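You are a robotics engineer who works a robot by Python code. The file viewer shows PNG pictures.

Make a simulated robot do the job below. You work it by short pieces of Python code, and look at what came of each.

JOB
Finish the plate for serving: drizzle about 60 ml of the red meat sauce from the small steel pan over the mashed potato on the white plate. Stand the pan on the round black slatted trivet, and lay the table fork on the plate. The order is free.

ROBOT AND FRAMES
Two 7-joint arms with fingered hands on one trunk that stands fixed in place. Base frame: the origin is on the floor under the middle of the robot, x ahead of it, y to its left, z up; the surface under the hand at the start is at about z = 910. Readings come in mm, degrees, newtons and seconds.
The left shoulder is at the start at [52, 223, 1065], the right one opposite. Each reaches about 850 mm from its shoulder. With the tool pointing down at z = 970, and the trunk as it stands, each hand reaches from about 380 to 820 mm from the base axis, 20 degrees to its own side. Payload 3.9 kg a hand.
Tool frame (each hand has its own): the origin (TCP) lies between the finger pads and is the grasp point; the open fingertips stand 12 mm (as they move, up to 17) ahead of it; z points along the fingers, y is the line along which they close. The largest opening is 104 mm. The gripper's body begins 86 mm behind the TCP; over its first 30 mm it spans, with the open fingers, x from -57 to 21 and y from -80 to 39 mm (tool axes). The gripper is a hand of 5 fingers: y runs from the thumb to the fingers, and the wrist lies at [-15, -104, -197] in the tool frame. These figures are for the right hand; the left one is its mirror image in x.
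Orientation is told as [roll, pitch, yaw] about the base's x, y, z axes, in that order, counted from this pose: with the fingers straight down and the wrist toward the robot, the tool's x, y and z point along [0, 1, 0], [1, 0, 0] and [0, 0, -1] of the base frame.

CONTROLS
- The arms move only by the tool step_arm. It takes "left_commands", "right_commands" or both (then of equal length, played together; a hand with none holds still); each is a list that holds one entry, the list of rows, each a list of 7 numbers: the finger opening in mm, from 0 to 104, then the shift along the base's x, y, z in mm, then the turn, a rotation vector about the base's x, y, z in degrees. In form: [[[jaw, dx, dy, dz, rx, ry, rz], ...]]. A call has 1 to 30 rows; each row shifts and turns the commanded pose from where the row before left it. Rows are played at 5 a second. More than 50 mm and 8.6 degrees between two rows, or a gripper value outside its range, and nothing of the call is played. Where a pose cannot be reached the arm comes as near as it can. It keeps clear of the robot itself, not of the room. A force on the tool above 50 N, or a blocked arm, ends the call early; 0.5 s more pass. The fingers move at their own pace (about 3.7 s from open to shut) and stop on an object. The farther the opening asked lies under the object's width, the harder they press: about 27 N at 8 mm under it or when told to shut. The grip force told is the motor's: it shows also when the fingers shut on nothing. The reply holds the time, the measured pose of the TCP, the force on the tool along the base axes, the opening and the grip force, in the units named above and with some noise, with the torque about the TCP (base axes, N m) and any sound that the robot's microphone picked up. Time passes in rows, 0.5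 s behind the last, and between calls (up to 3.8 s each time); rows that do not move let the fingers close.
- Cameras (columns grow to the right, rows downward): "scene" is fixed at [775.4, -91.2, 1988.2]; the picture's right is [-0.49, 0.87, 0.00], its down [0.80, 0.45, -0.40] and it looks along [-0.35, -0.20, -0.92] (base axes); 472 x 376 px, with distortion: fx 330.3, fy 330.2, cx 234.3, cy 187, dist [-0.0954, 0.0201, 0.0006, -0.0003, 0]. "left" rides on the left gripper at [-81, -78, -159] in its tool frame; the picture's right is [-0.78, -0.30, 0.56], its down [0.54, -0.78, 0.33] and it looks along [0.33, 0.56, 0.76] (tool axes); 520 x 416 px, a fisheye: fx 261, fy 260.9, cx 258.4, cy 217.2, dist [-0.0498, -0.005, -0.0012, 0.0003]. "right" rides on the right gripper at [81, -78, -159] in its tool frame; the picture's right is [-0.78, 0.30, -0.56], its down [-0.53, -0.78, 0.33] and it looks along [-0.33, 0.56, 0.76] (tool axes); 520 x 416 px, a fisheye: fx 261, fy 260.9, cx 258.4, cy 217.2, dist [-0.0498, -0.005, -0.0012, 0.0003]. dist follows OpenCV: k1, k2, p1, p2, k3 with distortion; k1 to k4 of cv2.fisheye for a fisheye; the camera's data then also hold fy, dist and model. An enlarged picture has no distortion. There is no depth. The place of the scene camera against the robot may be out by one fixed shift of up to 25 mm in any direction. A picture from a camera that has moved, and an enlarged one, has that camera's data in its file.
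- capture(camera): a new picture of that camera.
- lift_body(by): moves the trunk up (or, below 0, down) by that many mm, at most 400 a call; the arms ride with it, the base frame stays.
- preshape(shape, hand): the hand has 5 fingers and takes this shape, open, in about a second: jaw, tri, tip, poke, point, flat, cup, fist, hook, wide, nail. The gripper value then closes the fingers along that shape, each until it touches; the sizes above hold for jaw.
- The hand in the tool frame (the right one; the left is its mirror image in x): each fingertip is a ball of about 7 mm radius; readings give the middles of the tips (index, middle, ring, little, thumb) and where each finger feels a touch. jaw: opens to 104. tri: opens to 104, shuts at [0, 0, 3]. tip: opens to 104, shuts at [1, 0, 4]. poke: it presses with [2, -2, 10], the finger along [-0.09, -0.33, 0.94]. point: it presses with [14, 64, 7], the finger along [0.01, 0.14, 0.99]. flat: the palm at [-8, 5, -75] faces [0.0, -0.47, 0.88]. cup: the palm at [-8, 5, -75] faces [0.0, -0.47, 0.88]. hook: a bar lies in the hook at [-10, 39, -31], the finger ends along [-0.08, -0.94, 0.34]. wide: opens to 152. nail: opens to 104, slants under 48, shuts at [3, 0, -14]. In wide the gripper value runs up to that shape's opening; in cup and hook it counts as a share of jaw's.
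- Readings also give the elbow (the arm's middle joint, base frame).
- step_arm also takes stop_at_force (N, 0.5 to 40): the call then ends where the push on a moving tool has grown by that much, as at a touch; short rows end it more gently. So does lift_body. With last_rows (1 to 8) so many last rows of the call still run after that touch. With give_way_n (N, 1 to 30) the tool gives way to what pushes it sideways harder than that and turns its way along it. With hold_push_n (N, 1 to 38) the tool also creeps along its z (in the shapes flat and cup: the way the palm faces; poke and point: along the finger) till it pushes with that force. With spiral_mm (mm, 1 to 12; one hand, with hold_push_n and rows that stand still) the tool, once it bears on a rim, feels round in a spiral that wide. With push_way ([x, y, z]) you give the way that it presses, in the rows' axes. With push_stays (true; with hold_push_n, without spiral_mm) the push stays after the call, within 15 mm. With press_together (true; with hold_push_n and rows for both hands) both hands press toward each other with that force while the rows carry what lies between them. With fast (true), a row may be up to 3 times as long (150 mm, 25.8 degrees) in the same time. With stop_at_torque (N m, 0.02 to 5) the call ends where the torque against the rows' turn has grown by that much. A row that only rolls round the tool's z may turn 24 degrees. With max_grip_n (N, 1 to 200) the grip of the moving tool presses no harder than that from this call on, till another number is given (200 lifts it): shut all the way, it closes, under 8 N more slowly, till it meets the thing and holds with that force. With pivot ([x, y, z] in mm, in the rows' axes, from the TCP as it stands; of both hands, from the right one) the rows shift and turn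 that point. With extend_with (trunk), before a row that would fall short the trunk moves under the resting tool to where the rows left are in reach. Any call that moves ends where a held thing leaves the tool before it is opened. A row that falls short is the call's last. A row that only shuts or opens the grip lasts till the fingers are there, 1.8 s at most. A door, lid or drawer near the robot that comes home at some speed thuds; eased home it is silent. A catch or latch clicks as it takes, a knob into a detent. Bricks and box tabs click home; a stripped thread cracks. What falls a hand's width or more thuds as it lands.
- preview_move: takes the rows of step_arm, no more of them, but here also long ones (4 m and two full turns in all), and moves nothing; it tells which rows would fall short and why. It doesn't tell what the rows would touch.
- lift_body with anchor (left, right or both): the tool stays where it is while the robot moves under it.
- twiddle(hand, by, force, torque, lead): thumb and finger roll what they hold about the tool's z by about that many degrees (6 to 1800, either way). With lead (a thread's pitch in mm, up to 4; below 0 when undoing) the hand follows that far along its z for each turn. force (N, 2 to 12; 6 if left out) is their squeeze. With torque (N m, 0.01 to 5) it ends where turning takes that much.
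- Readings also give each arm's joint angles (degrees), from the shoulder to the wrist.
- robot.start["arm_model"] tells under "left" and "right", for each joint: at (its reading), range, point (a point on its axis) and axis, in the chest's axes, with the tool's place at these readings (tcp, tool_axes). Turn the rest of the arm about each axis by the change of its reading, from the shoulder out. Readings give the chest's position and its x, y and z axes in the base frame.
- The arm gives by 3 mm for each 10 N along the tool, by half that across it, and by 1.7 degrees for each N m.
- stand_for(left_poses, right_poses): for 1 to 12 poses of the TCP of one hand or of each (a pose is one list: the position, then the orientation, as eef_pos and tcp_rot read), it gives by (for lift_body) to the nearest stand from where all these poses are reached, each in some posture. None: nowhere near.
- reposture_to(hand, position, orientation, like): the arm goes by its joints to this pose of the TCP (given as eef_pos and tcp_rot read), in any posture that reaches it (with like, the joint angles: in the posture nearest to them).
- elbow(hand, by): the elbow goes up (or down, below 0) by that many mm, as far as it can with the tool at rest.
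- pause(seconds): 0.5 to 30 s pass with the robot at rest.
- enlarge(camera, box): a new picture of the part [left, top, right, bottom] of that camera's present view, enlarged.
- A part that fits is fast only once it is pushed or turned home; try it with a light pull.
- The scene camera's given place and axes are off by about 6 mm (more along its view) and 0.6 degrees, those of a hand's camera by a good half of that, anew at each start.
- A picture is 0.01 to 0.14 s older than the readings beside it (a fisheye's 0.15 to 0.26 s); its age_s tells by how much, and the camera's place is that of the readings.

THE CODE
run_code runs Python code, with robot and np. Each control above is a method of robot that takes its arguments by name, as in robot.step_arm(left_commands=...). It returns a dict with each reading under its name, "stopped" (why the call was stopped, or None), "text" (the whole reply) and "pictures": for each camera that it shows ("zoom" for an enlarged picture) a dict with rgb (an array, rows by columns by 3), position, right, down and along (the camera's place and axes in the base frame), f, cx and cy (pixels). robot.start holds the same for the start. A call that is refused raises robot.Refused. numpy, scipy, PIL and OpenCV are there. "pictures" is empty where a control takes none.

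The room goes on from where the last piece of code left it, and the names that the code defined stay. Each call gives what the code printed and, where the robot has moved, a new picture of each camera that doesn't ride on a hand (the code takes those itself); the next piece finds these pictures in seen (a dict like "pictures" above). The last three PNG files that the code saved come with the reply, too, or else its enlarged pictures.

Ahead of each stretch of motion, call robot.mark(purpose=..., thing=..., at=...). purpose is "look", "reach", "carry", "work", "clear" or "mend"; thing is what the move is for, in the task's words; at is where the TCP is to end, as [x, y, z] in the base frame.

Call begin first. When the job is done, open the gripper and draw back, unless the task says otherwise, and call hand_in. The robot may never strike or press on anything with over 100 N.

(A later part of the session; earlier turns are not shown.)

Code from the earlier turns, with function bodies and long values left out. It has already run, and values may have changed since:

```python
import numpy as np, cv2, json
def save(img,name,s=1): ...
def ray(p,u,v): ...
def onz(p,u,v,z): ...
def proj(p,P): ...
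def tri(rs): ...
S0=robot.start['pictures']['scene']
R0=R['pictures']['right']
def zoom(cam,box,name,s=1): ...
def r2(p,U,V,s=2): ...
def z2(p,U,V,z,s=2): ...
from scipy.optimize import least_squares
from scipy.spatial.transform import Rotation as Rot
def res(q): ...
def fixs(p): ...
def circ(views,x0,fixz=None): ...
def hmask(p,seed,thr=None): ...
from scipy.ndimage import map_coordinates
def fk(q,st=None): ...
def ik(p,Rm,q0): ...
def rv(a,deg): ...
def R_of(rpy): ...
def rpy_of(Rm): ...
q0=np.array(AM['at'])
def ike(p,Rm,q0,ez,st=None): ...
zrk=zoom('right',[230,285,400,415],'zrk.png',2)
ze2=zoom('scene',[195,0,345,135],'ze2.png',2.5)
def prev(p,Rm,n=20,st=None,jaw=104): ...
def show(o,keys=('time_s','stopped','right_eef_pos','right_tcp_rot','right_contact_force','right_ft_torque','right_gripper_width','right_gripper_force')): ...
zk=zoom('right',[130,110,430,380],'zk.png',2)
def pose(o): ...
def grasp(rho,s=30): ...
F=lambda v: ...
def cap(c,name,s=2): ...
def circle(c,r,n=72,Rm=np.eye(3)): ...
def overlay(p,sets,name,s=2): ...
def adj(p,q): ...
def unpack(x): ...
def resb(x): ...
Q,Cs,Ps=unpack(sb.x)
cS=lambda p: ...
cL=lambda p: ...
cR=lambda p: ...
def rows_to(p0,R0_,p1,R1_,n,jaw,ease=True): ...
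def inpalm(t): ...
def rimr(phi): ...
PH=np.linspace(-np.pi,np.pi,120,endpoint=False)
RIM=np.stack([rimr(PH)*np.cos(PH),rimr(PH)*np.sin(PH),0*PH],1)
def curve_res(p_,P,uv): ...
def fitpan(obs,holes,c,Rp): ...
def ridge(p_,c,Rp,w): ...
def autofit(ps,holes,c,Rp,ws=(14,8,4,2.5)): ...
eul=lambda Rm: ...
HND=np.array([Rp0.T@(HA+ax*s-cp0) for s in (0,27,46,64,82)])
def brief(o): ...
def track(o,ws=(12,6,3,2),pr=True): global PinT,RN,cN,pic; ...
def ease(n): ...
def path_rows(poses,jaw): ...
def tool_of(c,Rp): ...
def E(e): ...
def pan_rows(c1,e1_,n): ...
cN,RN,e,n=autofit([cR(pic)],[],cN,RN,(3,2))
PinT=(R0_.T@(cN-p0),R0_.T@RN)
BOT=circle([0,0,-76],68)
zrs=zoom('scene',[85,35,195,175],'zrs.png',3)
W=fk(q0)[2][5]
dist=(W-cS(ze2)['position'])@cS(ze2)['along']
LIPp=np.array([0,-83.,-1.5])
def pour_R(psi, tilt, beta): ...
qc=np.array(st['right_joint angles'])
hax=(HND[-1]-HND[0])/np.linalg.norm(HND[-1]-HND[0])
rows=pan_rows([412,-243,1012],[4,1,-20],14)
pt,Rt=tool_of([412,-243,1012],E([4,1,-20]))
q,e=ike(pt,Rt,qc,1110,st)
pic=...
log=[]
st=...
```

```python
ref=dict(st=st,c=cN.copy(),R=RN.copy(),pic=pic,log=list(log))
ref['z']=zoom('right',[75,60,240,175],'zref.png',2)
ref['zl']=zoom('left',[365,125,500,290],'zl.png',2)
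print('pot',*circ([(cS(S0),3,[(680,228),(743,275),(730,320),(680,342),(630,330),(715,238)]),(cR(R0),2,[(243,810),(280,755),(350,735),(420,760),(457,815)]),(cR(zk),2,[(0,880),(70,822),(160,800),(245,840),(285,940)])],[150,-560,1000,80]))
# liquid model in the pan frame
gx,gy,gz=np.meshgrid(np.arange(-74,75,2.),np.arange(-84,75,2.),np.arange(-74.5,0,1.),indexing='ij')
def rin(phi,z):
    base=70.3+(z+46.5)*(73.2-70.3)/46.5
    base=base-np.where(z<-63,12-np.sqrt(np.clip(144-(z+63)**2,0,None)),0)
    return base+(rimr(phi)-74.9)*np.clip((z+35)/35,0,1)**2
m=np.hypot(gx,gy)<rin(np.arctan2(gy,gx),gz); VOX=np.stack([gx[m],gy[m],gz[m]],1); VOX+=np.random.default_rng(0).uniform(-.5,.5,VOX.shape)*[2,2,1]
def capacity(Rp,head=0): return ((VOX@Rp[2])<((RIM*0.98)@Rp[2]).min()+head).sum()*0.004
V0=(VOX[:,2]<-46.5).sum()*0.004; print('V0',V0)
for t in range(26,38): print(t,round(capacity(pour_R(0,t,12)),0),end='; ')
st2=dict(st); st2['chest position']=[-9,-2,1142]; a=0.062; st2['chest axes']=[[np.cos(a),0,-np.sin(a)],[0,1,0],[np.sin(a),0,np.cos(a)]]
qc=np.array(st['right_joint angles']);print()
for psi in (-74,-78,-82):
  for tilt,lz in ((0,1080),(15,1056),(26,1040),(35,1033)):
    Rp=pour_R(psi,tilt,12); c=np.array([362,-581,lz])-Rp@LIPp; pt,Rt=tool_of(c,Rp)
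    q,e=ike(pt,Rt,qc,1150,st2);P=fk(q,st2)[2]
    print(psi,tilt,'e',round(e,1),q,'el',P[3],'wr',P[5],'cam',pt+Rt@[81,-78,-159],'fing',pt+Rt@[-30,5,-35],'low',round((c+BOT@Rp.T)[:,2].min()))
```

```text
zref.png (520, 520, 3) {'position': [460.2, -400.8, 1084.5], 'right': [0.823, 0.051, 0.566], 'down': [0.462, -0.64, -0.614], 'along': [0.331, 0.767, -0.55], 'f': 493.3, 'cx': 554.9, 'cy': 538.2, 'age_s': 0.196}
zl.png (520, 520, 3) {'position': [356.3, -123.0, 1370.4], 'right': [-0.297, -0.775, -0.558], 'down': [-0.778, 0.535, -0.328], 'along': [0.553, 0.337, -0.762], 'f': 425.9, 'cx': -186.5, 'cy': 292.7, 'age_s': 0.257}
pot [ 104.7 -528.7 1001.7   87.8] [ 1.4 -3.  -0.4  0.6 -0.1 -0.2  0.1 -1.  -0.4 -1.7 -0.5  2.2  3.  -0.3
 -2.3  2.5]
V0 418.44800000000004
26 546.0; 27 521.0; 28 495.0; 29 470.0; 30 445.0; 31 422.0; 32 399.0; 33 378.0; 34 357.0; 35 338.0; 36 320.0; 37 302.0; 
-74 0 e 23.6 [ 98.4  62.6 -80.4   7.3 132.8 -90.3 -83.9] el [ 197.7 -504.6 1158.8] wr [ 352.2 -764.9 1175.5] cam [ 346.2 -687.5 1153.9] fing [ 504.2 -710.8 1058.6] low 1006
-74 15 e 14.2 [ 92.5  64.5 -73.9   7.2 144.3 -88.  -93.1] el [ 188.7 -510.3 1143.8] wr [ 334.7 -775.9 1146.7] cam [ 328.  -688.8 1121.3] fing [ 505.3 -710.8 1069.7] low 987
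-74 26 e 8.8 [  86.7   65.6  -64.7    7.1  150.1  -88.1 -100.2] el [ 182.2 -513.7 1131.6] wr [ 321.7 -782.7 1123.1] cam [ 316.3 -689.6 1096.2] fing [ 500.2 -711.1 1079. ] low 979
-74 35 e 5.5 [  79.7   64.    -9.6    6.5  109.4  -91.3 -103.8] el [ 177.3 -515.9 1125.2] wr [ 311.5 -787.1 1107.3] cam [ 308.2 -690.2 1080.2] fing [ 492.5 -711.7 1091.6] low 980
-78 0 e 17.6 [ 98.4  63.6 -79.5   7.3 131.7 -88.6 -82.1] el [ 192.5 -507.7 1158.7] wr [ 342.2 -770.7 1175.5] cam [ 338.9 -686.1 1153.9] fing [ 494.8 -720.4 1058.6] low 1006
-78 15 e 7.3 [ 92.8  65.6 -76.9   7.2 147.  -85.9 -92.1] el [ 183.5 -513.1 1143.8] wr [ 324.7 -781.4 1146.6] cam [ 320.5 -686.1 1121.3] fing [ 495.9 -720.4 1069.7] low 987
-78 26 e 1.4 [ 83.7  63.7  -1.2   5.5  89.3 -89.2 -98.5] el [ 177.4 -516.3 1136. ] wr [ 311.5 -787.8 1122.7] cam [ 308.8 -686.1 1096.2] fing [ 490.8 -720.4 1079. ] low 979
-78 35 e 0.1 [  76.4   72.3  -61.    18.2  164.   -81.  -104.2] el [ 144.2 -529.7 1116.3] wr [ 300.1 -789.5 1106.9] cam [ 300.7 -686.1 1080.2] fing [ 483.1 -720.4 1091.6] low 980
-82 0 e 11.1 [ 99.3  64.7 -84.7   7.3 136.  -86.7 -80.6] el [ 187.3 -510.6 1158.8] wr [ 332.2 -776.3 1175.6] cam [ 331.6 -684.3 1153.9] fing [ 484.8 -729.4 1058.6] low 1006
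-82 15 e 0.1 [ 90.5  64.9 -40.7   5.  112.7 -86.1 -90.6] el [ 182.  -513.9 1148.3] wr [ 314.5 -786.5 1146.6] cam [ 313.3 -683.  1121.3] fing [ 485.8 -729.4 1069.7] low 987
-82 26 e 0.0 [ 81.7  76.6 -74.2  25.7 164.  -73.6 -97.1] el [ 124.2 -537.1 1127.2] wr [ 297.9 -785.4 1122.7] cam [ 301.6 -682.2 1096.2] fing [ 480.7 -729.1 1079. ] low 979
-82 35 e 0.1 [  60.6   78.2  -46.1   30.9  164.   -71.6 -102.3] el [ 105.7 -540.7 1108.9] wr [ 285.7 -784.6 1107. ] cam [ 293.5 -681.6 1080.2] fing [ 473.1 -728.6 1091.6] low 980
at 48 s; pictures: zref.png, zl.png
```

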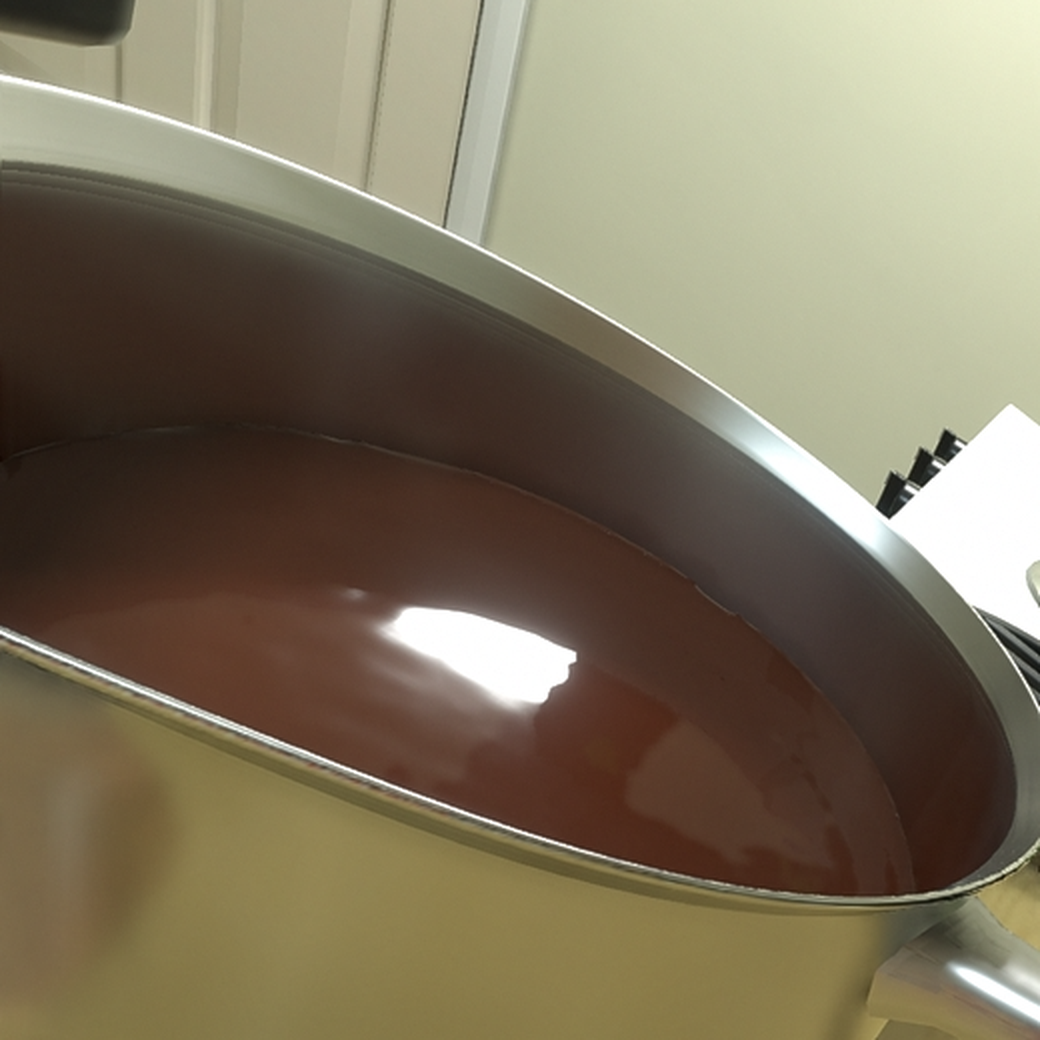

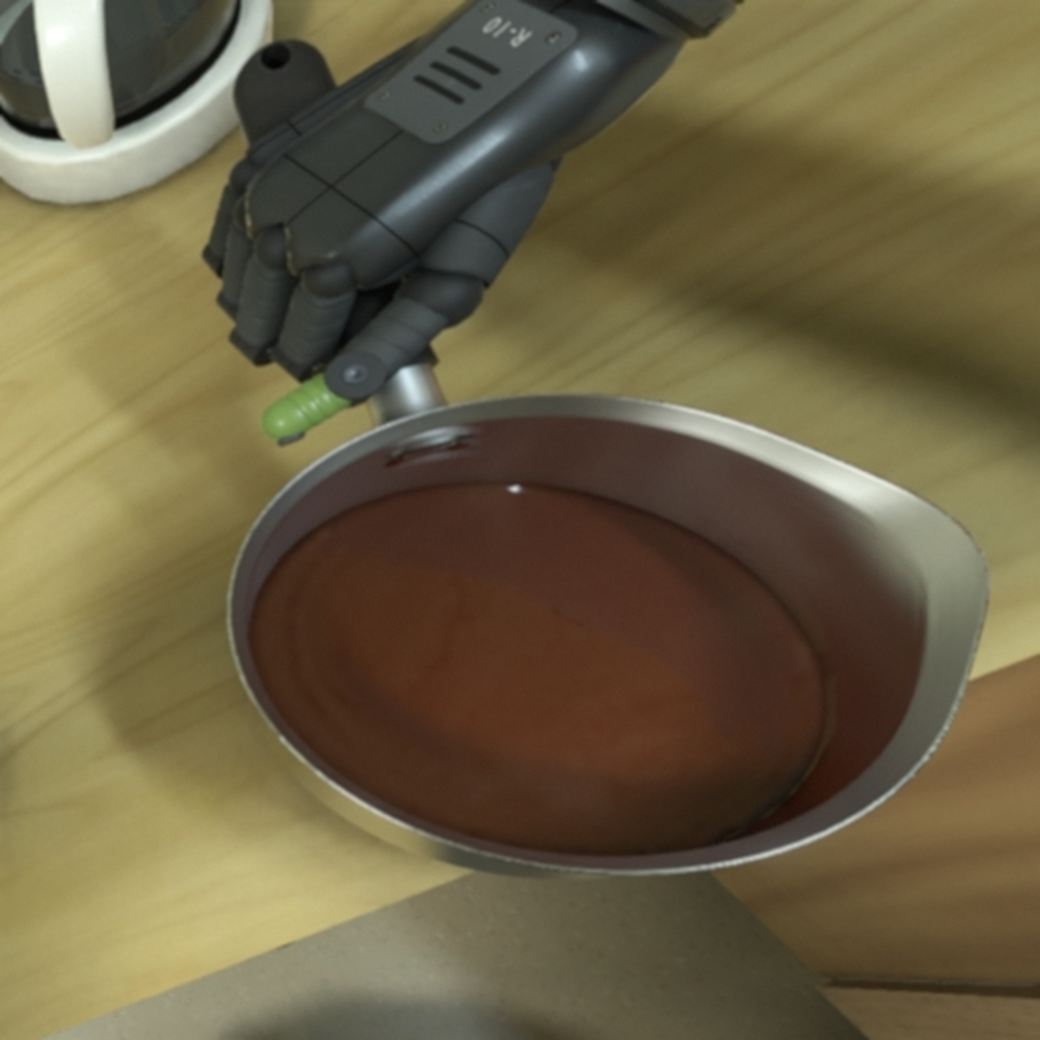

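```python
PSI=-83;BETA=12
def pour_pose(tilt,lip): Rp=pour_R(PSI,tilt,BETA); return np.array(lip,float)-Rp@LIPp,Rp
cE,RE=pour_pose(22,[366,-574,1048])
robot.mark(purpose='carry',thing='small steel pan',at=F(tool_of(cE,RE)[0]))
st=robot.lift_body(by=70,stop_at_force=8); brief(st); track(st,(6,4,2)); print(st['chest position'],st['right_joint angles'])
def carry_poses(c1,R1,n):
    e0=eul(RN);e1_=eul(R1);out=[]
    for s in ease(n):
        k=np.array([s**2.5,s**2.5,1-(1-s)**1.25])
        out.append((cN+(c1-cN)*s,E(e0+(e1_-e0)*k)))
    return out
pp=carry_poses(cE,RE,28); qc=np.array(st['right_joint angles']);q=qc
for c,Rp in pp[::3]+[pp[-1]]:
    pt,Rt=tool_of(c,Rp);q,e=ike(pt,Rt,q,1130,st);P=fk(q,st)[2]
    print(c,eul(Rp),round(e,1),q,'el',P[3],'wr',P[5],'fing',pt+Rt@[-30,5,-35],'end',c+Rp@[240,0,20])
rows=path_rows([tool_of(*a) for a in pp],0)
print(robot.preview_move(right_commands=[rows])['text'])
```

```text
t 53.3 pos [536.3, -276.6, 1026.5] [4.5, -19.7, 85.7] F [0.7, 0.0, -8.5] mean None T [-0.26, -0.97, 0.0] w 1.4 27.2 elbow [272.1, -429.3, 1057.5] stop None
pan [ 410.7 -247.2 1085.2] [ -0.2   1.3 -20.3] fit 0.37 [83] in-hand [130.9  38.5 -38.4] turn [-0.3 -0.  -0.3] low 1007.7
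[-7.9, -2.8, 1142.4] [72.2, 40.9, -32.6, 59.2, 109.8, -102.5, -63.6]
[ 410.7 -247.2 1085.2] [ -0.2   1.3 -20.3] 0.0 [ 89.9  50.3 -74.6  59.1 137.5 -88.6 -73. ] el [ 255.3 -463.5 1129.9] wr [ 554.3 -442.6 1175.2] fing [ 568.4 -285.3 1058.8] end [ 636.1 -330.6 1099.8]
[ 411.7 -257.3 1085. ] [ -0.2   1.3 -22.9] 0.0 [ 89.8  52.3 -74.6  59.4 137.5 -87.9 -72.6] el [ 247.1 -471.  1130. ] wr [ 546.6 -458.9 1175. ] fing [ 567.6 -302.3 1058.7] end [ 633.2 -350.6 1099.6]
[ 414.4 -284.5 1084.6] [ -0.1   1.3 -29.6] 0.0 [ 89.3  57.2 -74.1  59.7 137.3 -86.  -71.6] el [ 225.1 -488.5 1130. ] wr [ 524.7 -500.6 1174.4] fing [ 564.  -347.4 1058.3] end [ 623.5 -403.1 1099.3]
[ 418.3 -324.2 1083.9] [  0.4   1.1 -39. ] 0.0 [ 88.3  63.5 -73.3  59.2 137.3 -83.4 -70.6] el [ 194.5 -508.3 1130. ] wr [ 490.8 -556.  1173. ] fing [ 555.7 -410.7 1058.2] end [ 604.9 -475.7 1099.2]
[ 423.  -371.6 1083.1] [  1.9   0.7 -49.9] 0.0 [ 86.7  69.9 -71.9  57.5 137.8 -80.1 -70.5] el [ 161.5 -524.8 1130. ] wr [ 448.4 -613.9 1170.1] fing [ 542.2 -482.2 1059. ] end [ 577.3 -555.7 1100. ]
[ 428.  -422.2 1082.2] [  4.8  -0.  -60.7] 0.0 [ 84.2  75.4 -70.   54.6 139.6 -76.1 -71.8] el [ 131.7 -536.  1130. ] wr [ 403.2 -666.  1165. ] fing [ 525.5 -552.9 1061.3] end [ 544.1 -632.2 1102.2]
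[ 432.8 -471.2 1081.4] [  9.   -1.1 -70.2] 0.0 [ 81.   79.4 -67.9  50.7 143.3 -71.7 -75.2] el [ 109.8 -542.2 1130. ] wr [ 362.  -708.1 1157.4] fing [ 508.7 -616.1 1065.2] end [ 510.9 -697.7 1105.9]
[ 437.  -513.9 1080.6] [ 14.   -2.5 -77.6] 0.0 [ 78.9  81.2 -67.4  45.5 148.8 -68.5 -80.7] el [  99.4 -544.6 1130. ] wr [ 330.5 -739.8 1148.1] fing [ 495.4 -667.3 1070.3] end [ 483.6 -748.3 1110.4]
[ 440.2 -545.8 1080.1] [ 18.7  -3.7 -82.1] 0.0 [ 80.1  80.8 -70.2  38.9 154.8 -67.8 -87. ] el [ 101.9 -544.  1130. ] wr [ 311.8 -762.5 1139.3] fing [ 487.5 -703.2 1075.2] end [ 466.4 -782.7 1114.5]
[ 441.8 -562.1 1079.8] [ 21.4  -4.4 -83.8] 0.0 [ 82.6  79.1 -73.4  32.9 158.5 -69.4 -91.2] el [ 111.9 -541.7 1130. ] wr [ 305.2 -775.1 1134.1] fing [ 485.3 -720.7 1078.2] end [ 460.3 -799.4 1116.9]
[ 441.9 -563.3 1079.8] [ 21.6  -4.5 -83.9] 0.0 [ 82.9  78.8 -73.7  32.2 158.8 -69.7 -91.6] el [ 113.4 -541.3 1130. ] wr [ 305.  -776.1 1133.7] fing [ 485.3 -721.9 1078.4] end [ 460.1 -800.6 1117. ]
every row is in reach
right fingertips at the last pose, as now bent (base frame): [[451.0, -698.0, 1074.0], [459.0, -712.0, 1078.0], [461.0, -728.0, 1083.0], [468.0, -743.0, 1090.0], [485.0, -643.0, 1105.0]]
at 53 s; pictures: scene
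```

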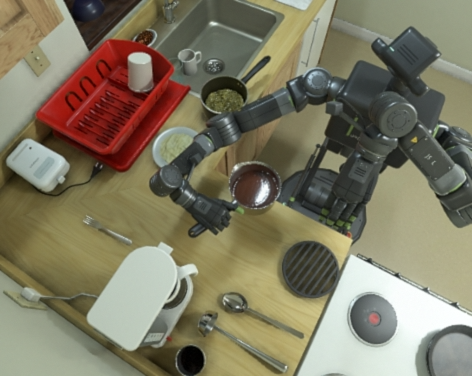

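```python
CAMp=np.array([81,-78,-159.])
p0,R0_=pose(ref['st']); Cc_=np.array([ref['pic'][k] for k in('right','down','along')]).T
CAMR=R0_.T@Cc_; CAMp=R0_.T@(np.array(ref['pic']['position'])-p0); print(CAMp)
def pose_pic(p_):
    C=np.array([p_[k] for k in('right','down','along')]).T; Rt=Rot.from_matrix(C@CAMR.T).as_matrix(); return np.array(p_['position'])-Rt@CAMp,Rt
def track(o=None,ws=(6,4,2),pr=True):
    global PinT,pic,cN,RN
    pic=robot.capture(camera='right')['pictures']['right']; p0,R0_=pose_pic(pic)
    c_,R_,e,n=autofit([cR(pic)],[],p0+R0_@PinT[0],R0_@PinT[1],ws)
    new=(R0_.T@(c_-p0),R0_.T@R_); dr=np.degrees(Rot.from_matrix(PinT[1].T@new[1]).as_rotvec())
    ok=e<0.6 and n[0]>50
    if ok: PinT=new
    cN,RN=p0+R0_@PinT[0],R0_@PinT[1]
    if pr: print('pan',cN,eul(RN),'fit',round(e,2),n,ok,'in-hand',new[0],'turn',dr,'low',round((cN+BOT@RN.T)[:,2].min(),1))
track()
for c,Rp in pp[9::3]:
    pt,Rt=tool_of(c,Rp); out=[]
    for ez in (1000,1030,1060,1090,1120):
        q,e=ike(pt,Rt,qc,ez,st);P=fk(q,st)[2]; el=P[3]
        d=np.hypot(np.hypot(*(el[:2]-[104.7,-528.7]))-88,el[2]-1002); out.append((int(el[2]),int(q[4]),int(d)))
    print(c,out)
```

```text
[  82.1  -78.3 -157.6]
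pan [ 410.7 -247.1 1085.2] [ -0.2   1.3 -20. ] fit 0.38 [87] True in-hand [132.7  39.6 -38.3] turn [-0.   0.   0.3] low 1007.6
[ 418.3 -324.2 1083.9] [(1022, 78, 104), (1030, 88, 84), (1060, 107, 69), (1089, 121, 89), (1119, 133, 118)]
[ 423.  -371.6 1083.1] [(1023, 69, 87), (1030, 84, 56), (1060, 106, 58), (1089, 120, 89), (1119, 133, 121)]
[ 428.  -422.2 1082.2] [(1027, 67, 59), (1030, 78, 40), (1060, 105, 63), (1089, 121, 100), (1119, 135, 131)]
[ 432.8 -471.2 1081.4] [(1033, 68, 39), (1033, 69, 38), (1060, 104, 75), (1089, 122, 111), (1119, 138, 139)]
[ 437.  -513.9 1080.6] [(1041, 70, 39), (1041, 70, 39), (1060, 102, 79), (1089, 124, 116), (1119, 142, 138)]
[ 440.2 -545.8 1080.1] [(1054, 73, 53), (1054, 73, 53), (1060, 92, 71), (1089, 124, 115), (1119, 147, 138)]
[ 441.8 -562.1 1079.8] [(1067, 75, 67), (1067, 75, 68), (1068, 75, 68), (1089, 120, 108), (1119, 149, 138)]
at 53 s; pictures: none, as the robot has not moved
```

```python
st=robot.elbow(hand='right',by=85); brief(st); track(); print(st['right_joint angles'])
if st['right_elbow'][2]>1115 and abs(eul(RN)[0])<4:
    pp=carry_poses(cE,RE,28); rows=path_rows([tool_of(*a) for a in pp],0)
    st=robot.step_arm(right_commands=[rows+[[0.]*7]*2]); brief(st); track(ws=(10,6,4,2)); print(st['right_joint angles'],st['chest position'])
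def lipinfo():
    P=cN+RIM@RN.T; i=P[:,2].argmin(); up=RN[2]
    print('tilt',round(np.degrees(np.arccos(up[2])),2),'beta',round(np.degrees(np.arctan2(up[0],up[1])),1),'lip',P[i],'phi',round(np.degrees(PH[i])),'cap',round(capacity(RN)))
lipinfo()
overlay(cR(pic),[cN+RIM@RN.T,circle(Cs[2,:3],95)],'o1.png',2)
zp=zoom('scene',[110,85,250,205],'zp.png',2.5)
```

```text
t 55.5 pos [537.1, -277.3, 1026.6] [4.4, -19.7, 85.7] F [0.1, 0.9, -7.9] mean None T [-0.24, -0.94, 0.04] w 1.6 27.0 elbow [252.4, -464.7, 1145.3] stop None
pan [ 409.7 -248.4 1086.4] [ -0.4   1.2 -19.9] fit 0.38 [87] True in-hand [133.1  38.3 -39.1] turn [-0.2  0.   0.1] low 1008.9
[96.1, 50.9, -85.4, 59.3, 143.9, -86.2, -75.5]
t 62.4 pos [491.1, -692.1, 1044.1] [-9.6, -38.8, 29.7] F [-0.4, 0.5, -8.8] mean [-0.1, 0.15, -8.36] T [-0.93, -0.4, 0.02] w 0.7 26.3 elbow [104.4, -543.0, 1128.6] stop None
pan [ 438.1 -562.1 1080.2] [ 21.5  -4.2 -83.4] fit 0.97 [40] False in-hand [138.3  20.9 -52.1] turn [-4.9  0.3 -2.1] low 984.3
[87.1, 79.8, -79.5, 33.9, 161.0, -68.8, -91.4] [-7.5, -4.1, 1137.9]
tilt 21.89 beta 11.4 lip [ 361.5 -568.9 1049.7] phi -93 cap 652
zp.png (376, 472, 3) {'position': [775.4, -91.2, 1988.2], 'right': [-0.489, 0.872, 0.0], 'down': [0.799, 0.447, -0.402], 'along': [-0.351, -0.196, -0.916], 'f': 1013.0, 'cx': 406.5, 'cy': 320.3, 'age_s': 0.061}
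at 63 s; pictures: scene, o1.png, zp.png
```

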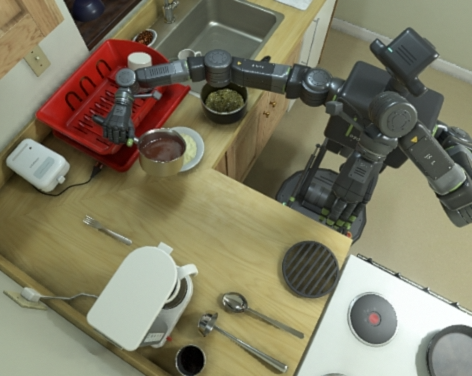

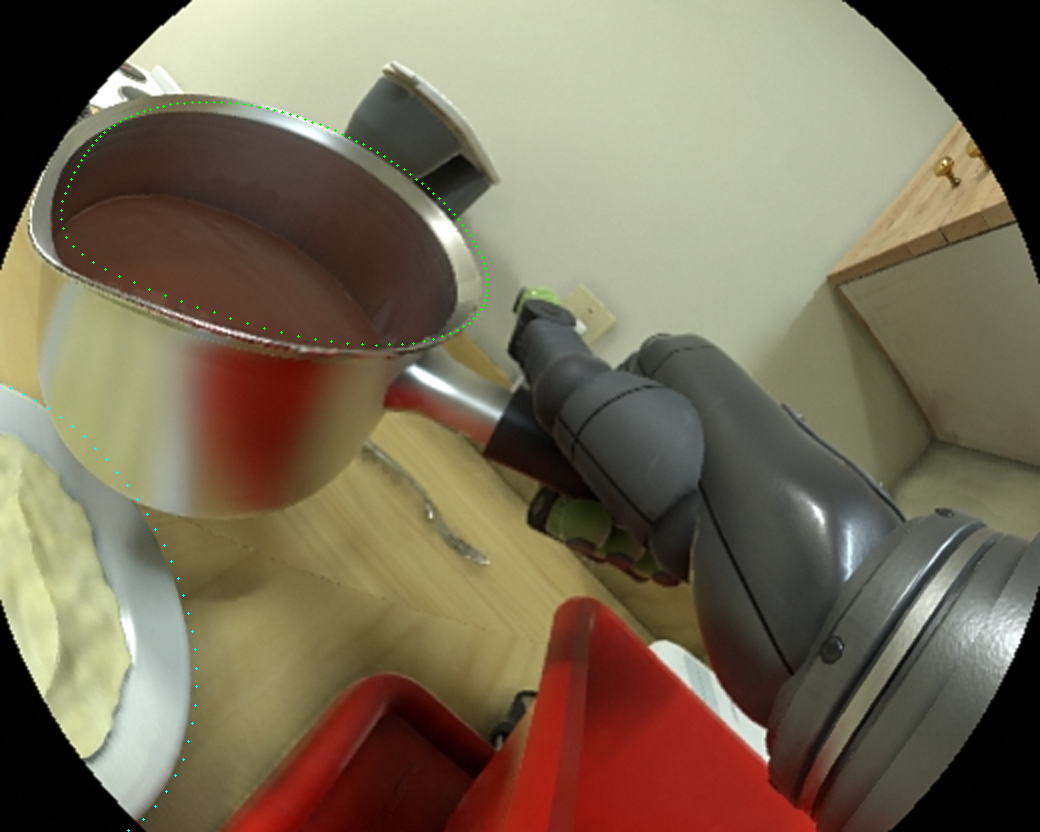

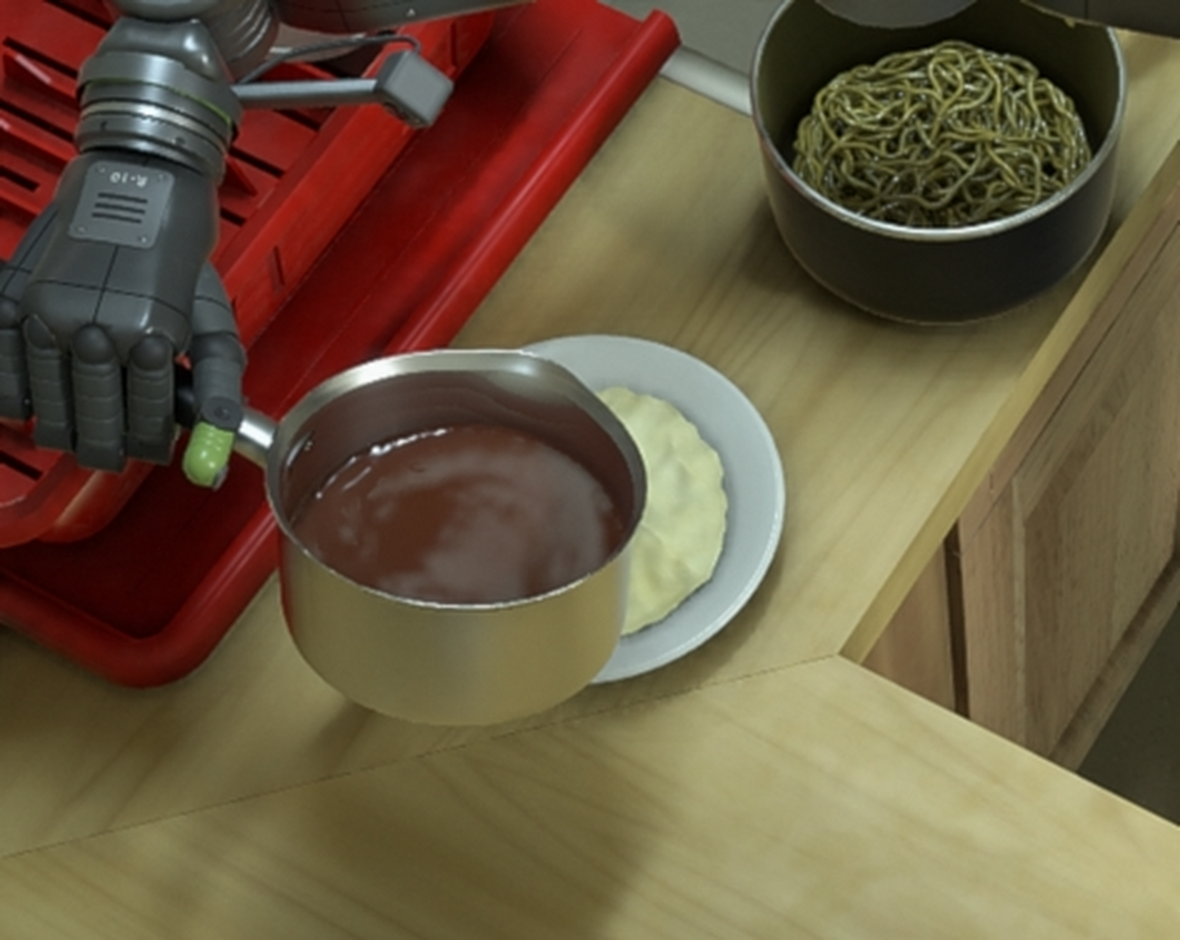

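```python
obs=[(cR(pic),2,[(29,225),(45,168),(90,117),(160,96),(250,103),(340,135),(420,185),(470,245),(482,290),(465,326),(425,347),(350,354),(260,342),(170,316),(90,284),(45,257)])]
obsS=[(cS(zp),2.5,[(268,470),(290,410),(360,364),(440,350),(520,350),(565,366),(620,420),(646,490),(625,548),(570,586),(470,607),(380,593),(300,546)])]
c_,R_,e=fitpan(obs+obsS,[],cN,RN);print(c_,eul(R_),e)
c_,R_,e=fitpan(obs,[],c_,R_);print(c_,eul(R_),e)
p0,R0_=pose_pic(pic); PinT_level=PinT; PinT=(R0_.T@(c_-p0),R0_.T@R_); print('turn',np.degrees(Rot.from_matrix(PinT_level[1].T@PinT[1]).as_rotvec()))
track(ws=(3,2));lipinfo()
log2=[]
for i in range(3):
    st=robot.pause(seconds=1); brief(st); track(ws=(4,3,2)); lipinfo(); log2.append((st,cN.copy(),RN.copy()))
print([inpalm(t) for t in st['right_fingertips']],st['right_touch'])
p0,R0_=pose(st);print([inpalm(R0_.T@(cN+RN@h-p0)) for h in HND])
overlay(cR(pic),[cN+RIM@RN.T,circle(Cs[2,:3],95)],'o1.png',2)
```

```text
[ 425.5 -565.9 1079.7] [ 19.6  -5.2 -79.8] 0.6947760127726257
[ 425.8 -565.3 1079.6] [ 20.3  -4.4 -81.7] 0.41831689278973067
turn [-1.   0.5  1.7]
pan [ 425.9 -565.6 1079.5] [ 20.3  -4.4 -81.7] fit 0.61 [38] False in-hand [136.8  29.  -45.9] turn [-1.1  1.1  4. ] low 984.4
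tilt 20.79 beta 12.5 lip [ 349.1 -570.3 1050.6] phi -96 cap 681
t 64.2 pos [491.1, -692.5, 1044.1] [-9.6, -38.8, 29.7] F [-0.9, 0.4, -8.7] mean [0.01, 0.16, -8.54] T [-0.93, -0.48, 0.01] w 0.7 26.9 elbow [104.4, -543.0, 1128.6] stop None
pan [ 425.9 -565.6 1079.5] [ 20.3  -4.4 -81.7] fit 0.52 [36] False in-hand [136.8  28.9 -45.9] turn [-1.2  1.   4.4] low 984.4
tilt 20.79 beta 12.5 lip [ 349.1 -570.3 1050.6] phi -96 cap 681
t 65.2 pos [491.1, -692.5, 1044.1] [-9.6, -38.8, 29.7] F [0.6, -0.1, -8.6] mean [0.01, -0.12, -8.43] T [-0.93, -0.44, 0.01] w 0.7 26.9 elbow [104.4, -543.0, 1128.6] stop None
pan [ 425.9 -565.6 1079.5] [ 20.3  -4.4 -81.7] fit 0.55 [37] False in-hand [136.6  29.  -45.9] turn [-1.   0.9  3.6] low 984.4
tilt 20.79 beta 12.5 lip [ 349.1 -570.3 1050.5] phi -96 cap 681
t 66.2 pos [491.1, -692.5, 1044.1] [-9.6, -38.8, 29.7] F [0.9, 0.4, -9.0] mean [0.26, 0.06, -8.31] T [-0.96, -0.39, -0.01] w 0.7 26.8 elbow [104.4, -543.0, 1128.6] stop None
pan [ 425.9 -565.6 1079.5] [ 20.3  -4.4 -81.7] fit 0.6 [39] False in-hand [136.8  28.9 -45.7] turn [-1.1  0.9  3.9] low 984.4
tilt 20.79 beta 12.5 lip [ 349.1 -570.3 1050.6] phi -96 cap 681
[array([ 6.5, -7.9, 27.8]), array([-9.8, -3.3, 28.1]), array([-26. ,  -6. ,  24.5]), array([-43. ,  -4.6,  20.8]), array([39.3, 56.4,  4.5])] [[6.8, -9.9, -52.9], [-9.4, -10.5, -54.6], [-25.1, -9.4, -59.5], [-41.6, -7.9, -63.2], None]
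[array([35.7,  6.2, 28.1]), array([10.7, -1.7, 21.5]), array([-6.8, -7.3, 16.7]), array([-23.4, -12.6,  12.3]), array([-40. , -17.9,   7.8])]
at 66 s; pictures: scene, o1.png
```

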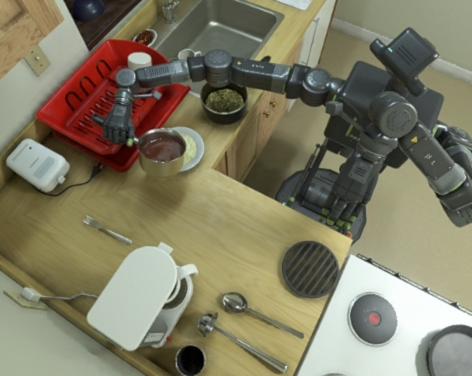

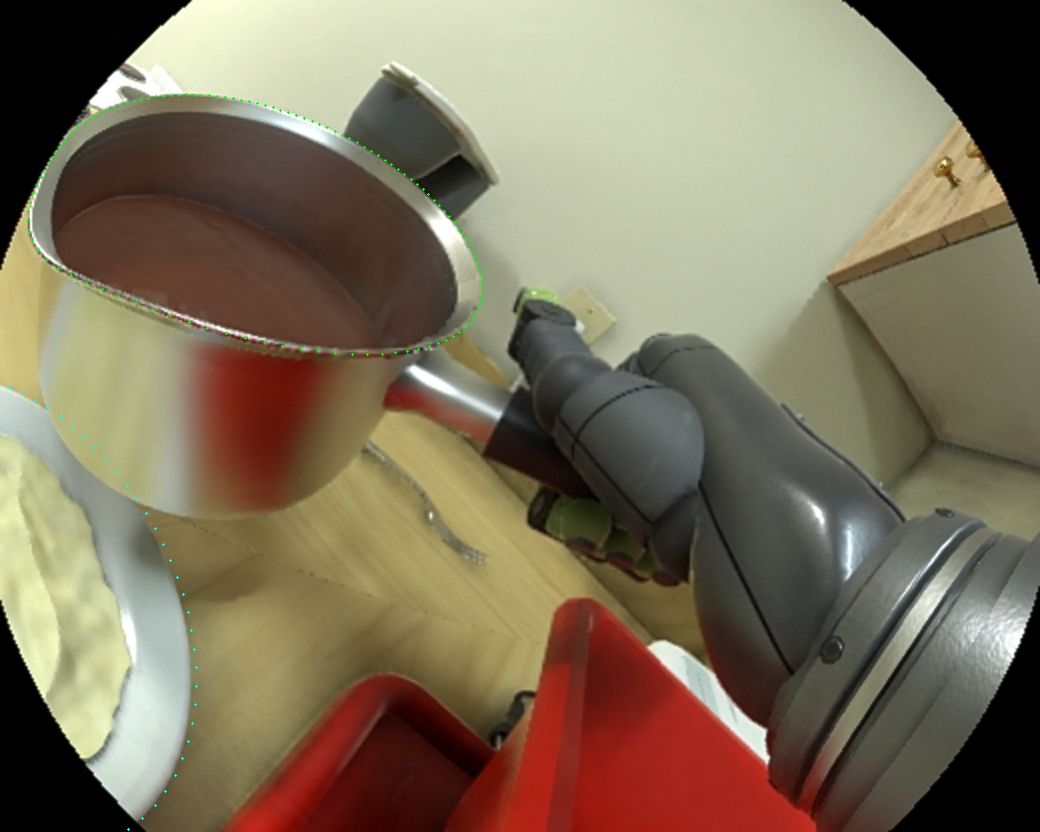

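```python
HFIX=PinT_level[0]+PinT_level[1]@HND[3]
def fit_inhand(pts_,p_,p0,R0_,PT,extra=None):
    def f(x):
        Rm=Rot.from_rotvec(x[3:]).as_matrix()@PT[1]; c=PT[0]+x[:3]; P=p0+(c+RIM@Rm.T)@R0_.T
        r=list(curve_res(p_,P,pts_))+list((c+Rm@HND[3]-HFIX)*0.8)
        if extra is not None and len(extra[1]): r+=list(0.4*curve_res(extra[0],P+np.r_[x[6:8],0] if len(x)>6 else P,extra[1]))
        return np.array(r)
    r=least_squares(f,np.zeros(6),loss='soft_l1',f_scale=0.5,x_scale=[1,1,1,.01,.01,.01])
    return (PT[0]+r.x[:3],Rot.from_rotvec(r.x[3:]).as_matrix()@PT[1]),float(np.median(np.abs(r.fun)))
def edges(p_,c,Rp,w):
    a=ridge(p_,c,Rp,w)
    g=cv2.GaussianBlur(p_['rgb'].astype(np.float32),(0,0),0.6)
    uv=proj(p_,c+RIM@Rp.T); t=np.roll(uv,-1,0)-np.roll(uv,1,0); t/=np.linalg.norm(t,axis=1)[:,None]; n=np.stack([t[:,1],-t[:,0]],1)
    if ((uv-uv.mean(0))*n).sum()<0: n=-n
    out=[]; s=np.arange(-w,w+.01,.25)
    for ph,q_,tt,nn in zip(np.degrees(PH),uv,t,n):
        if not (25<ph<150): continue
        pr=np.stack([np.mean([map_coordinates(g[...,ch],(q_+k*tt+s[:,None]*nn).T[::-1],order=1,mode='nearest') for k in (-2,-1,0,1,2)],0) for ch in range(3)],1)
        gr=np.linalg.norm(np.gradient(pr,axis=0),axis=1); i=gr.argmax()
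        if gr[i]>6 and 0<i<len(s)-1: out.append(q_+(s[i]-0.5)*nn)
    return np.array(list(a)+out)
def track(o=None,ws=(6,4,3,2),pr=True):
    global PinT,pic,cN,RN
    pic=robot.capture(camera='right')['pictures']['right']; p0,R0_=pose_pic(pic); PT=PinT
    for w in ws:
        pts_=edges(cR(pic),p0+R0_@PT[0],R0_@PT[1],w); PT,e=fit_inhand(pts_,cR(pic),p0,R0_,PT)
    dr=np.degrees(Rot.from_matrix(PinT_level[1].T@PT[1]).as_rotvec()); ok=e<0.45 and len(pts_)>45
    if ok: PinT=PT
    cN,RN=p0+R0_@PinT[0],R0_@PinT[1]
    if pr: print('pan',cN,eul(RN),'fit',round(e,2),len(pts_),ok,'in-hand',PT[0],'turn vs level',dr,'low',round((cN+BOT@RN.T)[:,2].min(),1))
track();track();lipinfo()
ref2=dict(c=cN.copy(),R=RN.copy(),log=[l[0] for l in log2])
def tilt_rows(dt,dlip,n,dyaw=0,lin=False):
    lip=cN+RN@LIPp; up=RN[:,2]; a=np.cross([0,0,1],up); ps=[]
    for s in (np.linspace(0,1,n+1) if lin else ease(n)):
        Rp=rv([0,0,1],dyaw*s)@rv(a,dt*s)@RN; ps.append(tool_of(lip+np.array(dlip)*s-Rp@LIPp,Rp))
    return path_rows(ps,0),ps[-1]
tiltnow=lambda:np.degrees(np.arccos(RN[2,2]))
rows,(pt,Rt)=tilt_rows(29-tiltnow(),np.array([360,-568,1039])-(cN+RN@LIPp),12,dyaw=-1.5)
q,e=ike(pt,Rt,np.array(st['right_joint angles']),1115,st);print(q,e,fk(q,st)[2][[3,5]])
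robot.mark(purpose='work',thing='red meat sauce over the mashed potato',at=F(pt))
st=robot.step_arm(right_commands=[rows+[[0.]*7]*4]); brief(st); track(ws=(9,6,4,3,2)); lipinfo(); print(st['right_joint angles'])
print([inpalm(t) for t in st['right_fingertips']])
overlay(cR(pic),[cN+RIM@RN.T],'o1.png',2)
zp=zoom('scene',[125,110,220,190],'zp.png',2)
```

```text
pan [ 426.8 -564.2 1079.1] [ 19.7  -4.9 -79.9] fit 0.22 76 True in-hand [136.1  29.3 -45.7] turn vs level [-1.5  0.7  3.6] low 984.2
pan [ 426.7 -564.3 1079.1] [ 19.7  -4.9 -79.9] fit 0.21 76 True in-hand [136.1  29.2 -45.7] turn vs level [-1.6  0.7  3.5] low 984.3
tilt 20.24 beta 14.1 lip [ 349.9 -571.7 1051. ] phi -96 cap 696
[ 50.3  83.1 -39.4  44.1 164.  -61.3 -96.6] 0.01229589602964856 [[  80.4 -548.5 1109.8]
 [ 294.7 -762.8 1114.5]]
t 69.5 pos [498.0, -682.3, 1055.4] [-16.6, -45.9, 32.7] F [-0.3, 0.1, -7.9] mean [0.23, 0.08, -8.55] T [-0.99, -0.47, -0.01] w 0.7 27.4 elbow [76.9, -547.6, 1117.7] stop None
pan [ 437.4 -552.4 1075.6] [ 25.6  -5.4 -79.9] fit 0.43 55 True in-hand [136.2  27.8 -41.4] turn vs level [-3.9  3.1  5.2] low 977.4
tilt 26.11 beta 12.2 lip [ 363.9 -560.3 1039.6] phi -96 cap 544
[53.8, 83.8, -44.6, 45.5, 166.0, -59.7, -97.2]
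[array([ 6.5, -9. , 28.1]), array([-9.3, -5. , 27.2]), array([-25.7,  -6.3,  24.5]), array([-43.2,  -3.4,  19.8]), array([39.3, 56.4,  4.5])]
zp.png (376, 472, 3) {'position': [775.4, -91.2, 1988.2], 'right': [-0.489, 0.872, 0.0], 'down': [0.799, 0.447, -0.402], 'along': [-0.351, -0.196, -0.916], 'f': 1530.4, 'cx': 526.3, 'cy': 362.4, 'age_s': 0.056}
at 70 s; pictures: scene, o1.png, zp.png
```

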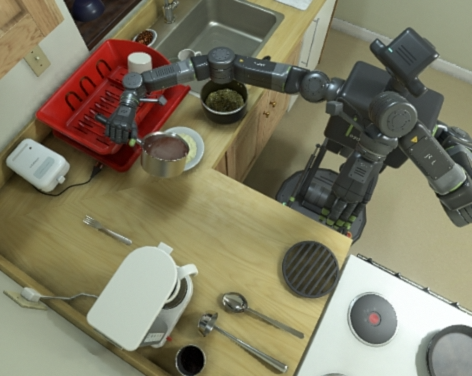

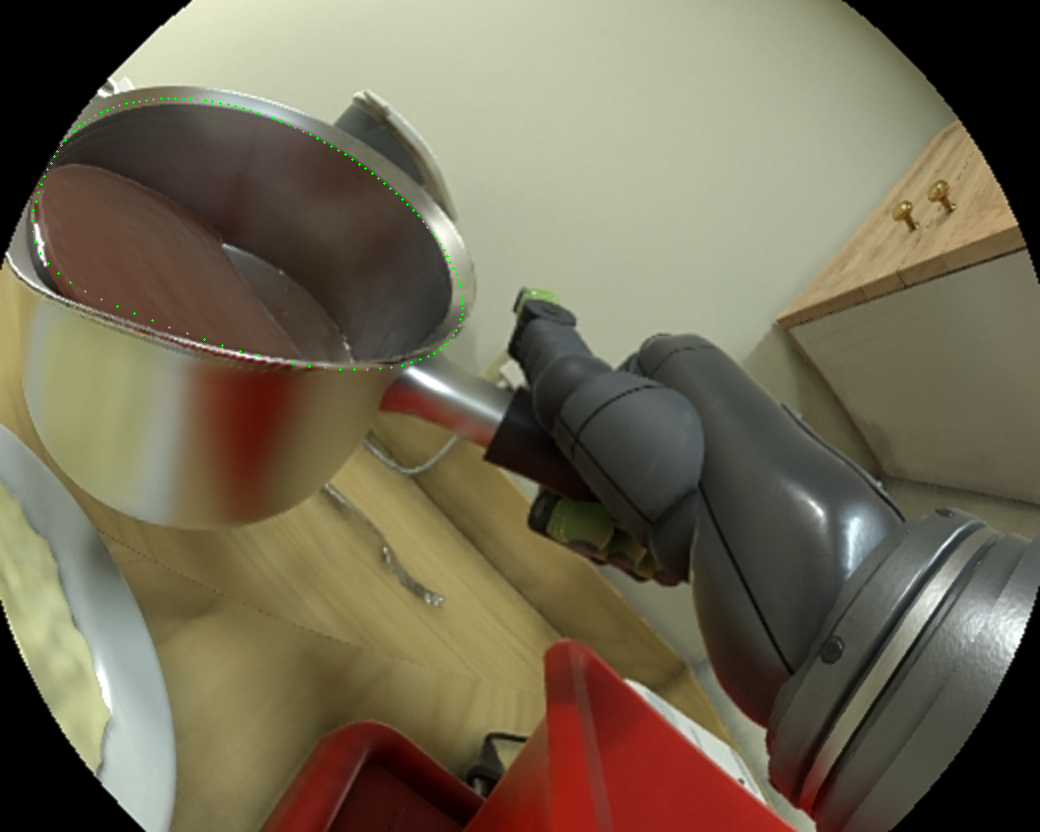

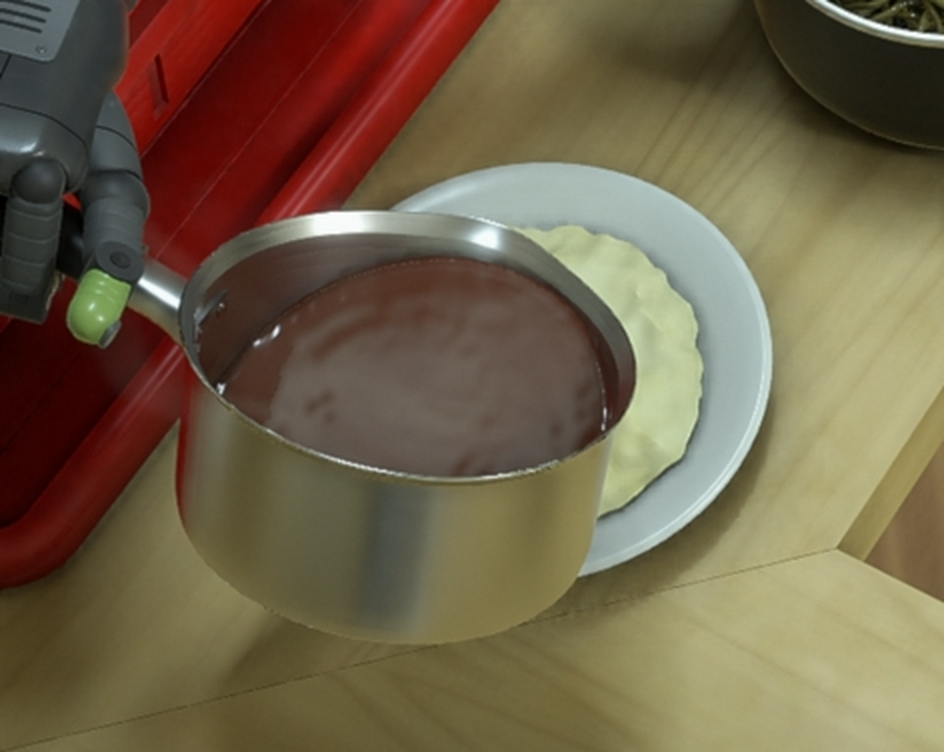

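```python
def manual(ptsR,ptsS=None,zp_=None,s=2):
    global PinT,cN,RN
    p0,R0_=pose_pic(pic)
    ex=None if ptsS is None else (cS(zp_),(np.array(ptsS,float)+.5)/s-.5)
    PinT,e=fit_inhand((np.array(ptsR,float)+.5)/2-.5,cR(pic),p0,R0_,PinT,ex); PinT,e=fit_inhand((np.array(ptsR,float)+.5)/2-.5,cR(pic),p0,R0_,PinT,ex)
    cN,RN=p0+R0_@PinT[0],R0_@PinT[1]
    print('manual',cN,eul(RN),round(e,2),PinT[0],np.degrees(Rot.from_matrix(PinT_level[1].T@PinT[1]).as_rotvec())); lipinfo()
manual([(110,98),(180,87),(260,98),(340,129),(410,178),(458,232),(477,285),(462,326),(420,354),(350,366),(270,362),(180,344),(100,317),(40,292),(12,268)],
[(179,320),(200,265),(260,225),(350,210),(450,215),(510,228),(560,262),(620,325),(635,380),(610,432),(540,470),(450,481),(360,467),(270,435),(205,378)],zp)
st=robot.pause(seconds=1.5); brief(st); track(ws=(2.5,2)); lipinfo()
overlay(cR(pic),[cN+RIM@RN.T],'o1.png',2)
zp=zoom('scene',[125,110,220,190],'zp.png',2)
overlay(cS(zp),[cN+RIM@RN.T],'zp.png',2)
zw=zoom('right',[60,60,240,200],'zw.png',2)
```

```text
manual [ 424.3 -555.7 1078.2] [ 28.4  -7.8 -78.9] 0.44 [137.2  20.7 -53.2] [-0.8  1.5  7.2]
tilt 29.4 beta 16.1 lip [ 353.1 -566.3 1038.5] phi -96 cap 466
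t 73.3 pos [498.1, -682.2, 1055.3] [-16.6, -45.9, 32.7] F [-0.4, 0.2, -9.0] mean [-0.01, -0.15, -8.47] T [-0.99, -0.49, 0.02] w 0.7 26.9 elbow [76.9, -547.6, 1117.7] stop None
pan [ 425.3 -554.8 1078.4] [ 28.6  -7.3 -79.3] fit 0.33 67 True in-hand [137.4  21.8 -52.5] turn vs level [-0.8  1.8  6.6] low 978.8
tilt 29.44 beta 15.1 lip [ 354.2 -564.7 1038.5] phi -96 cap 463
zp.png (376, 472, 3) {'position': [775.4, -91.2, 1988.2], 'right': [-0.489, 0.872, 0.0], 'down': [0.799, 0.447, -0.402], 'along': [-0.351, -0.196, -0.916], 'f': 1530.4, 'cx': 526.3, 'cy': 362.4, 'age_s': 0.063}
zw.png (520, 520, 3) {'position': [308.7, -657.0, 1087.9], 'right': [0.033, -0.674, 0.738], 'down': [-0.028, -0.739, -0.673], 'along': [0.999, 0.002, -0.043], 'f': 419.5, 'cx': 549.4, 'cy': 491.6, 'age_s': 0.224}
at 73 s; pictures: scene, o1.png, zp.png, zw.png
```

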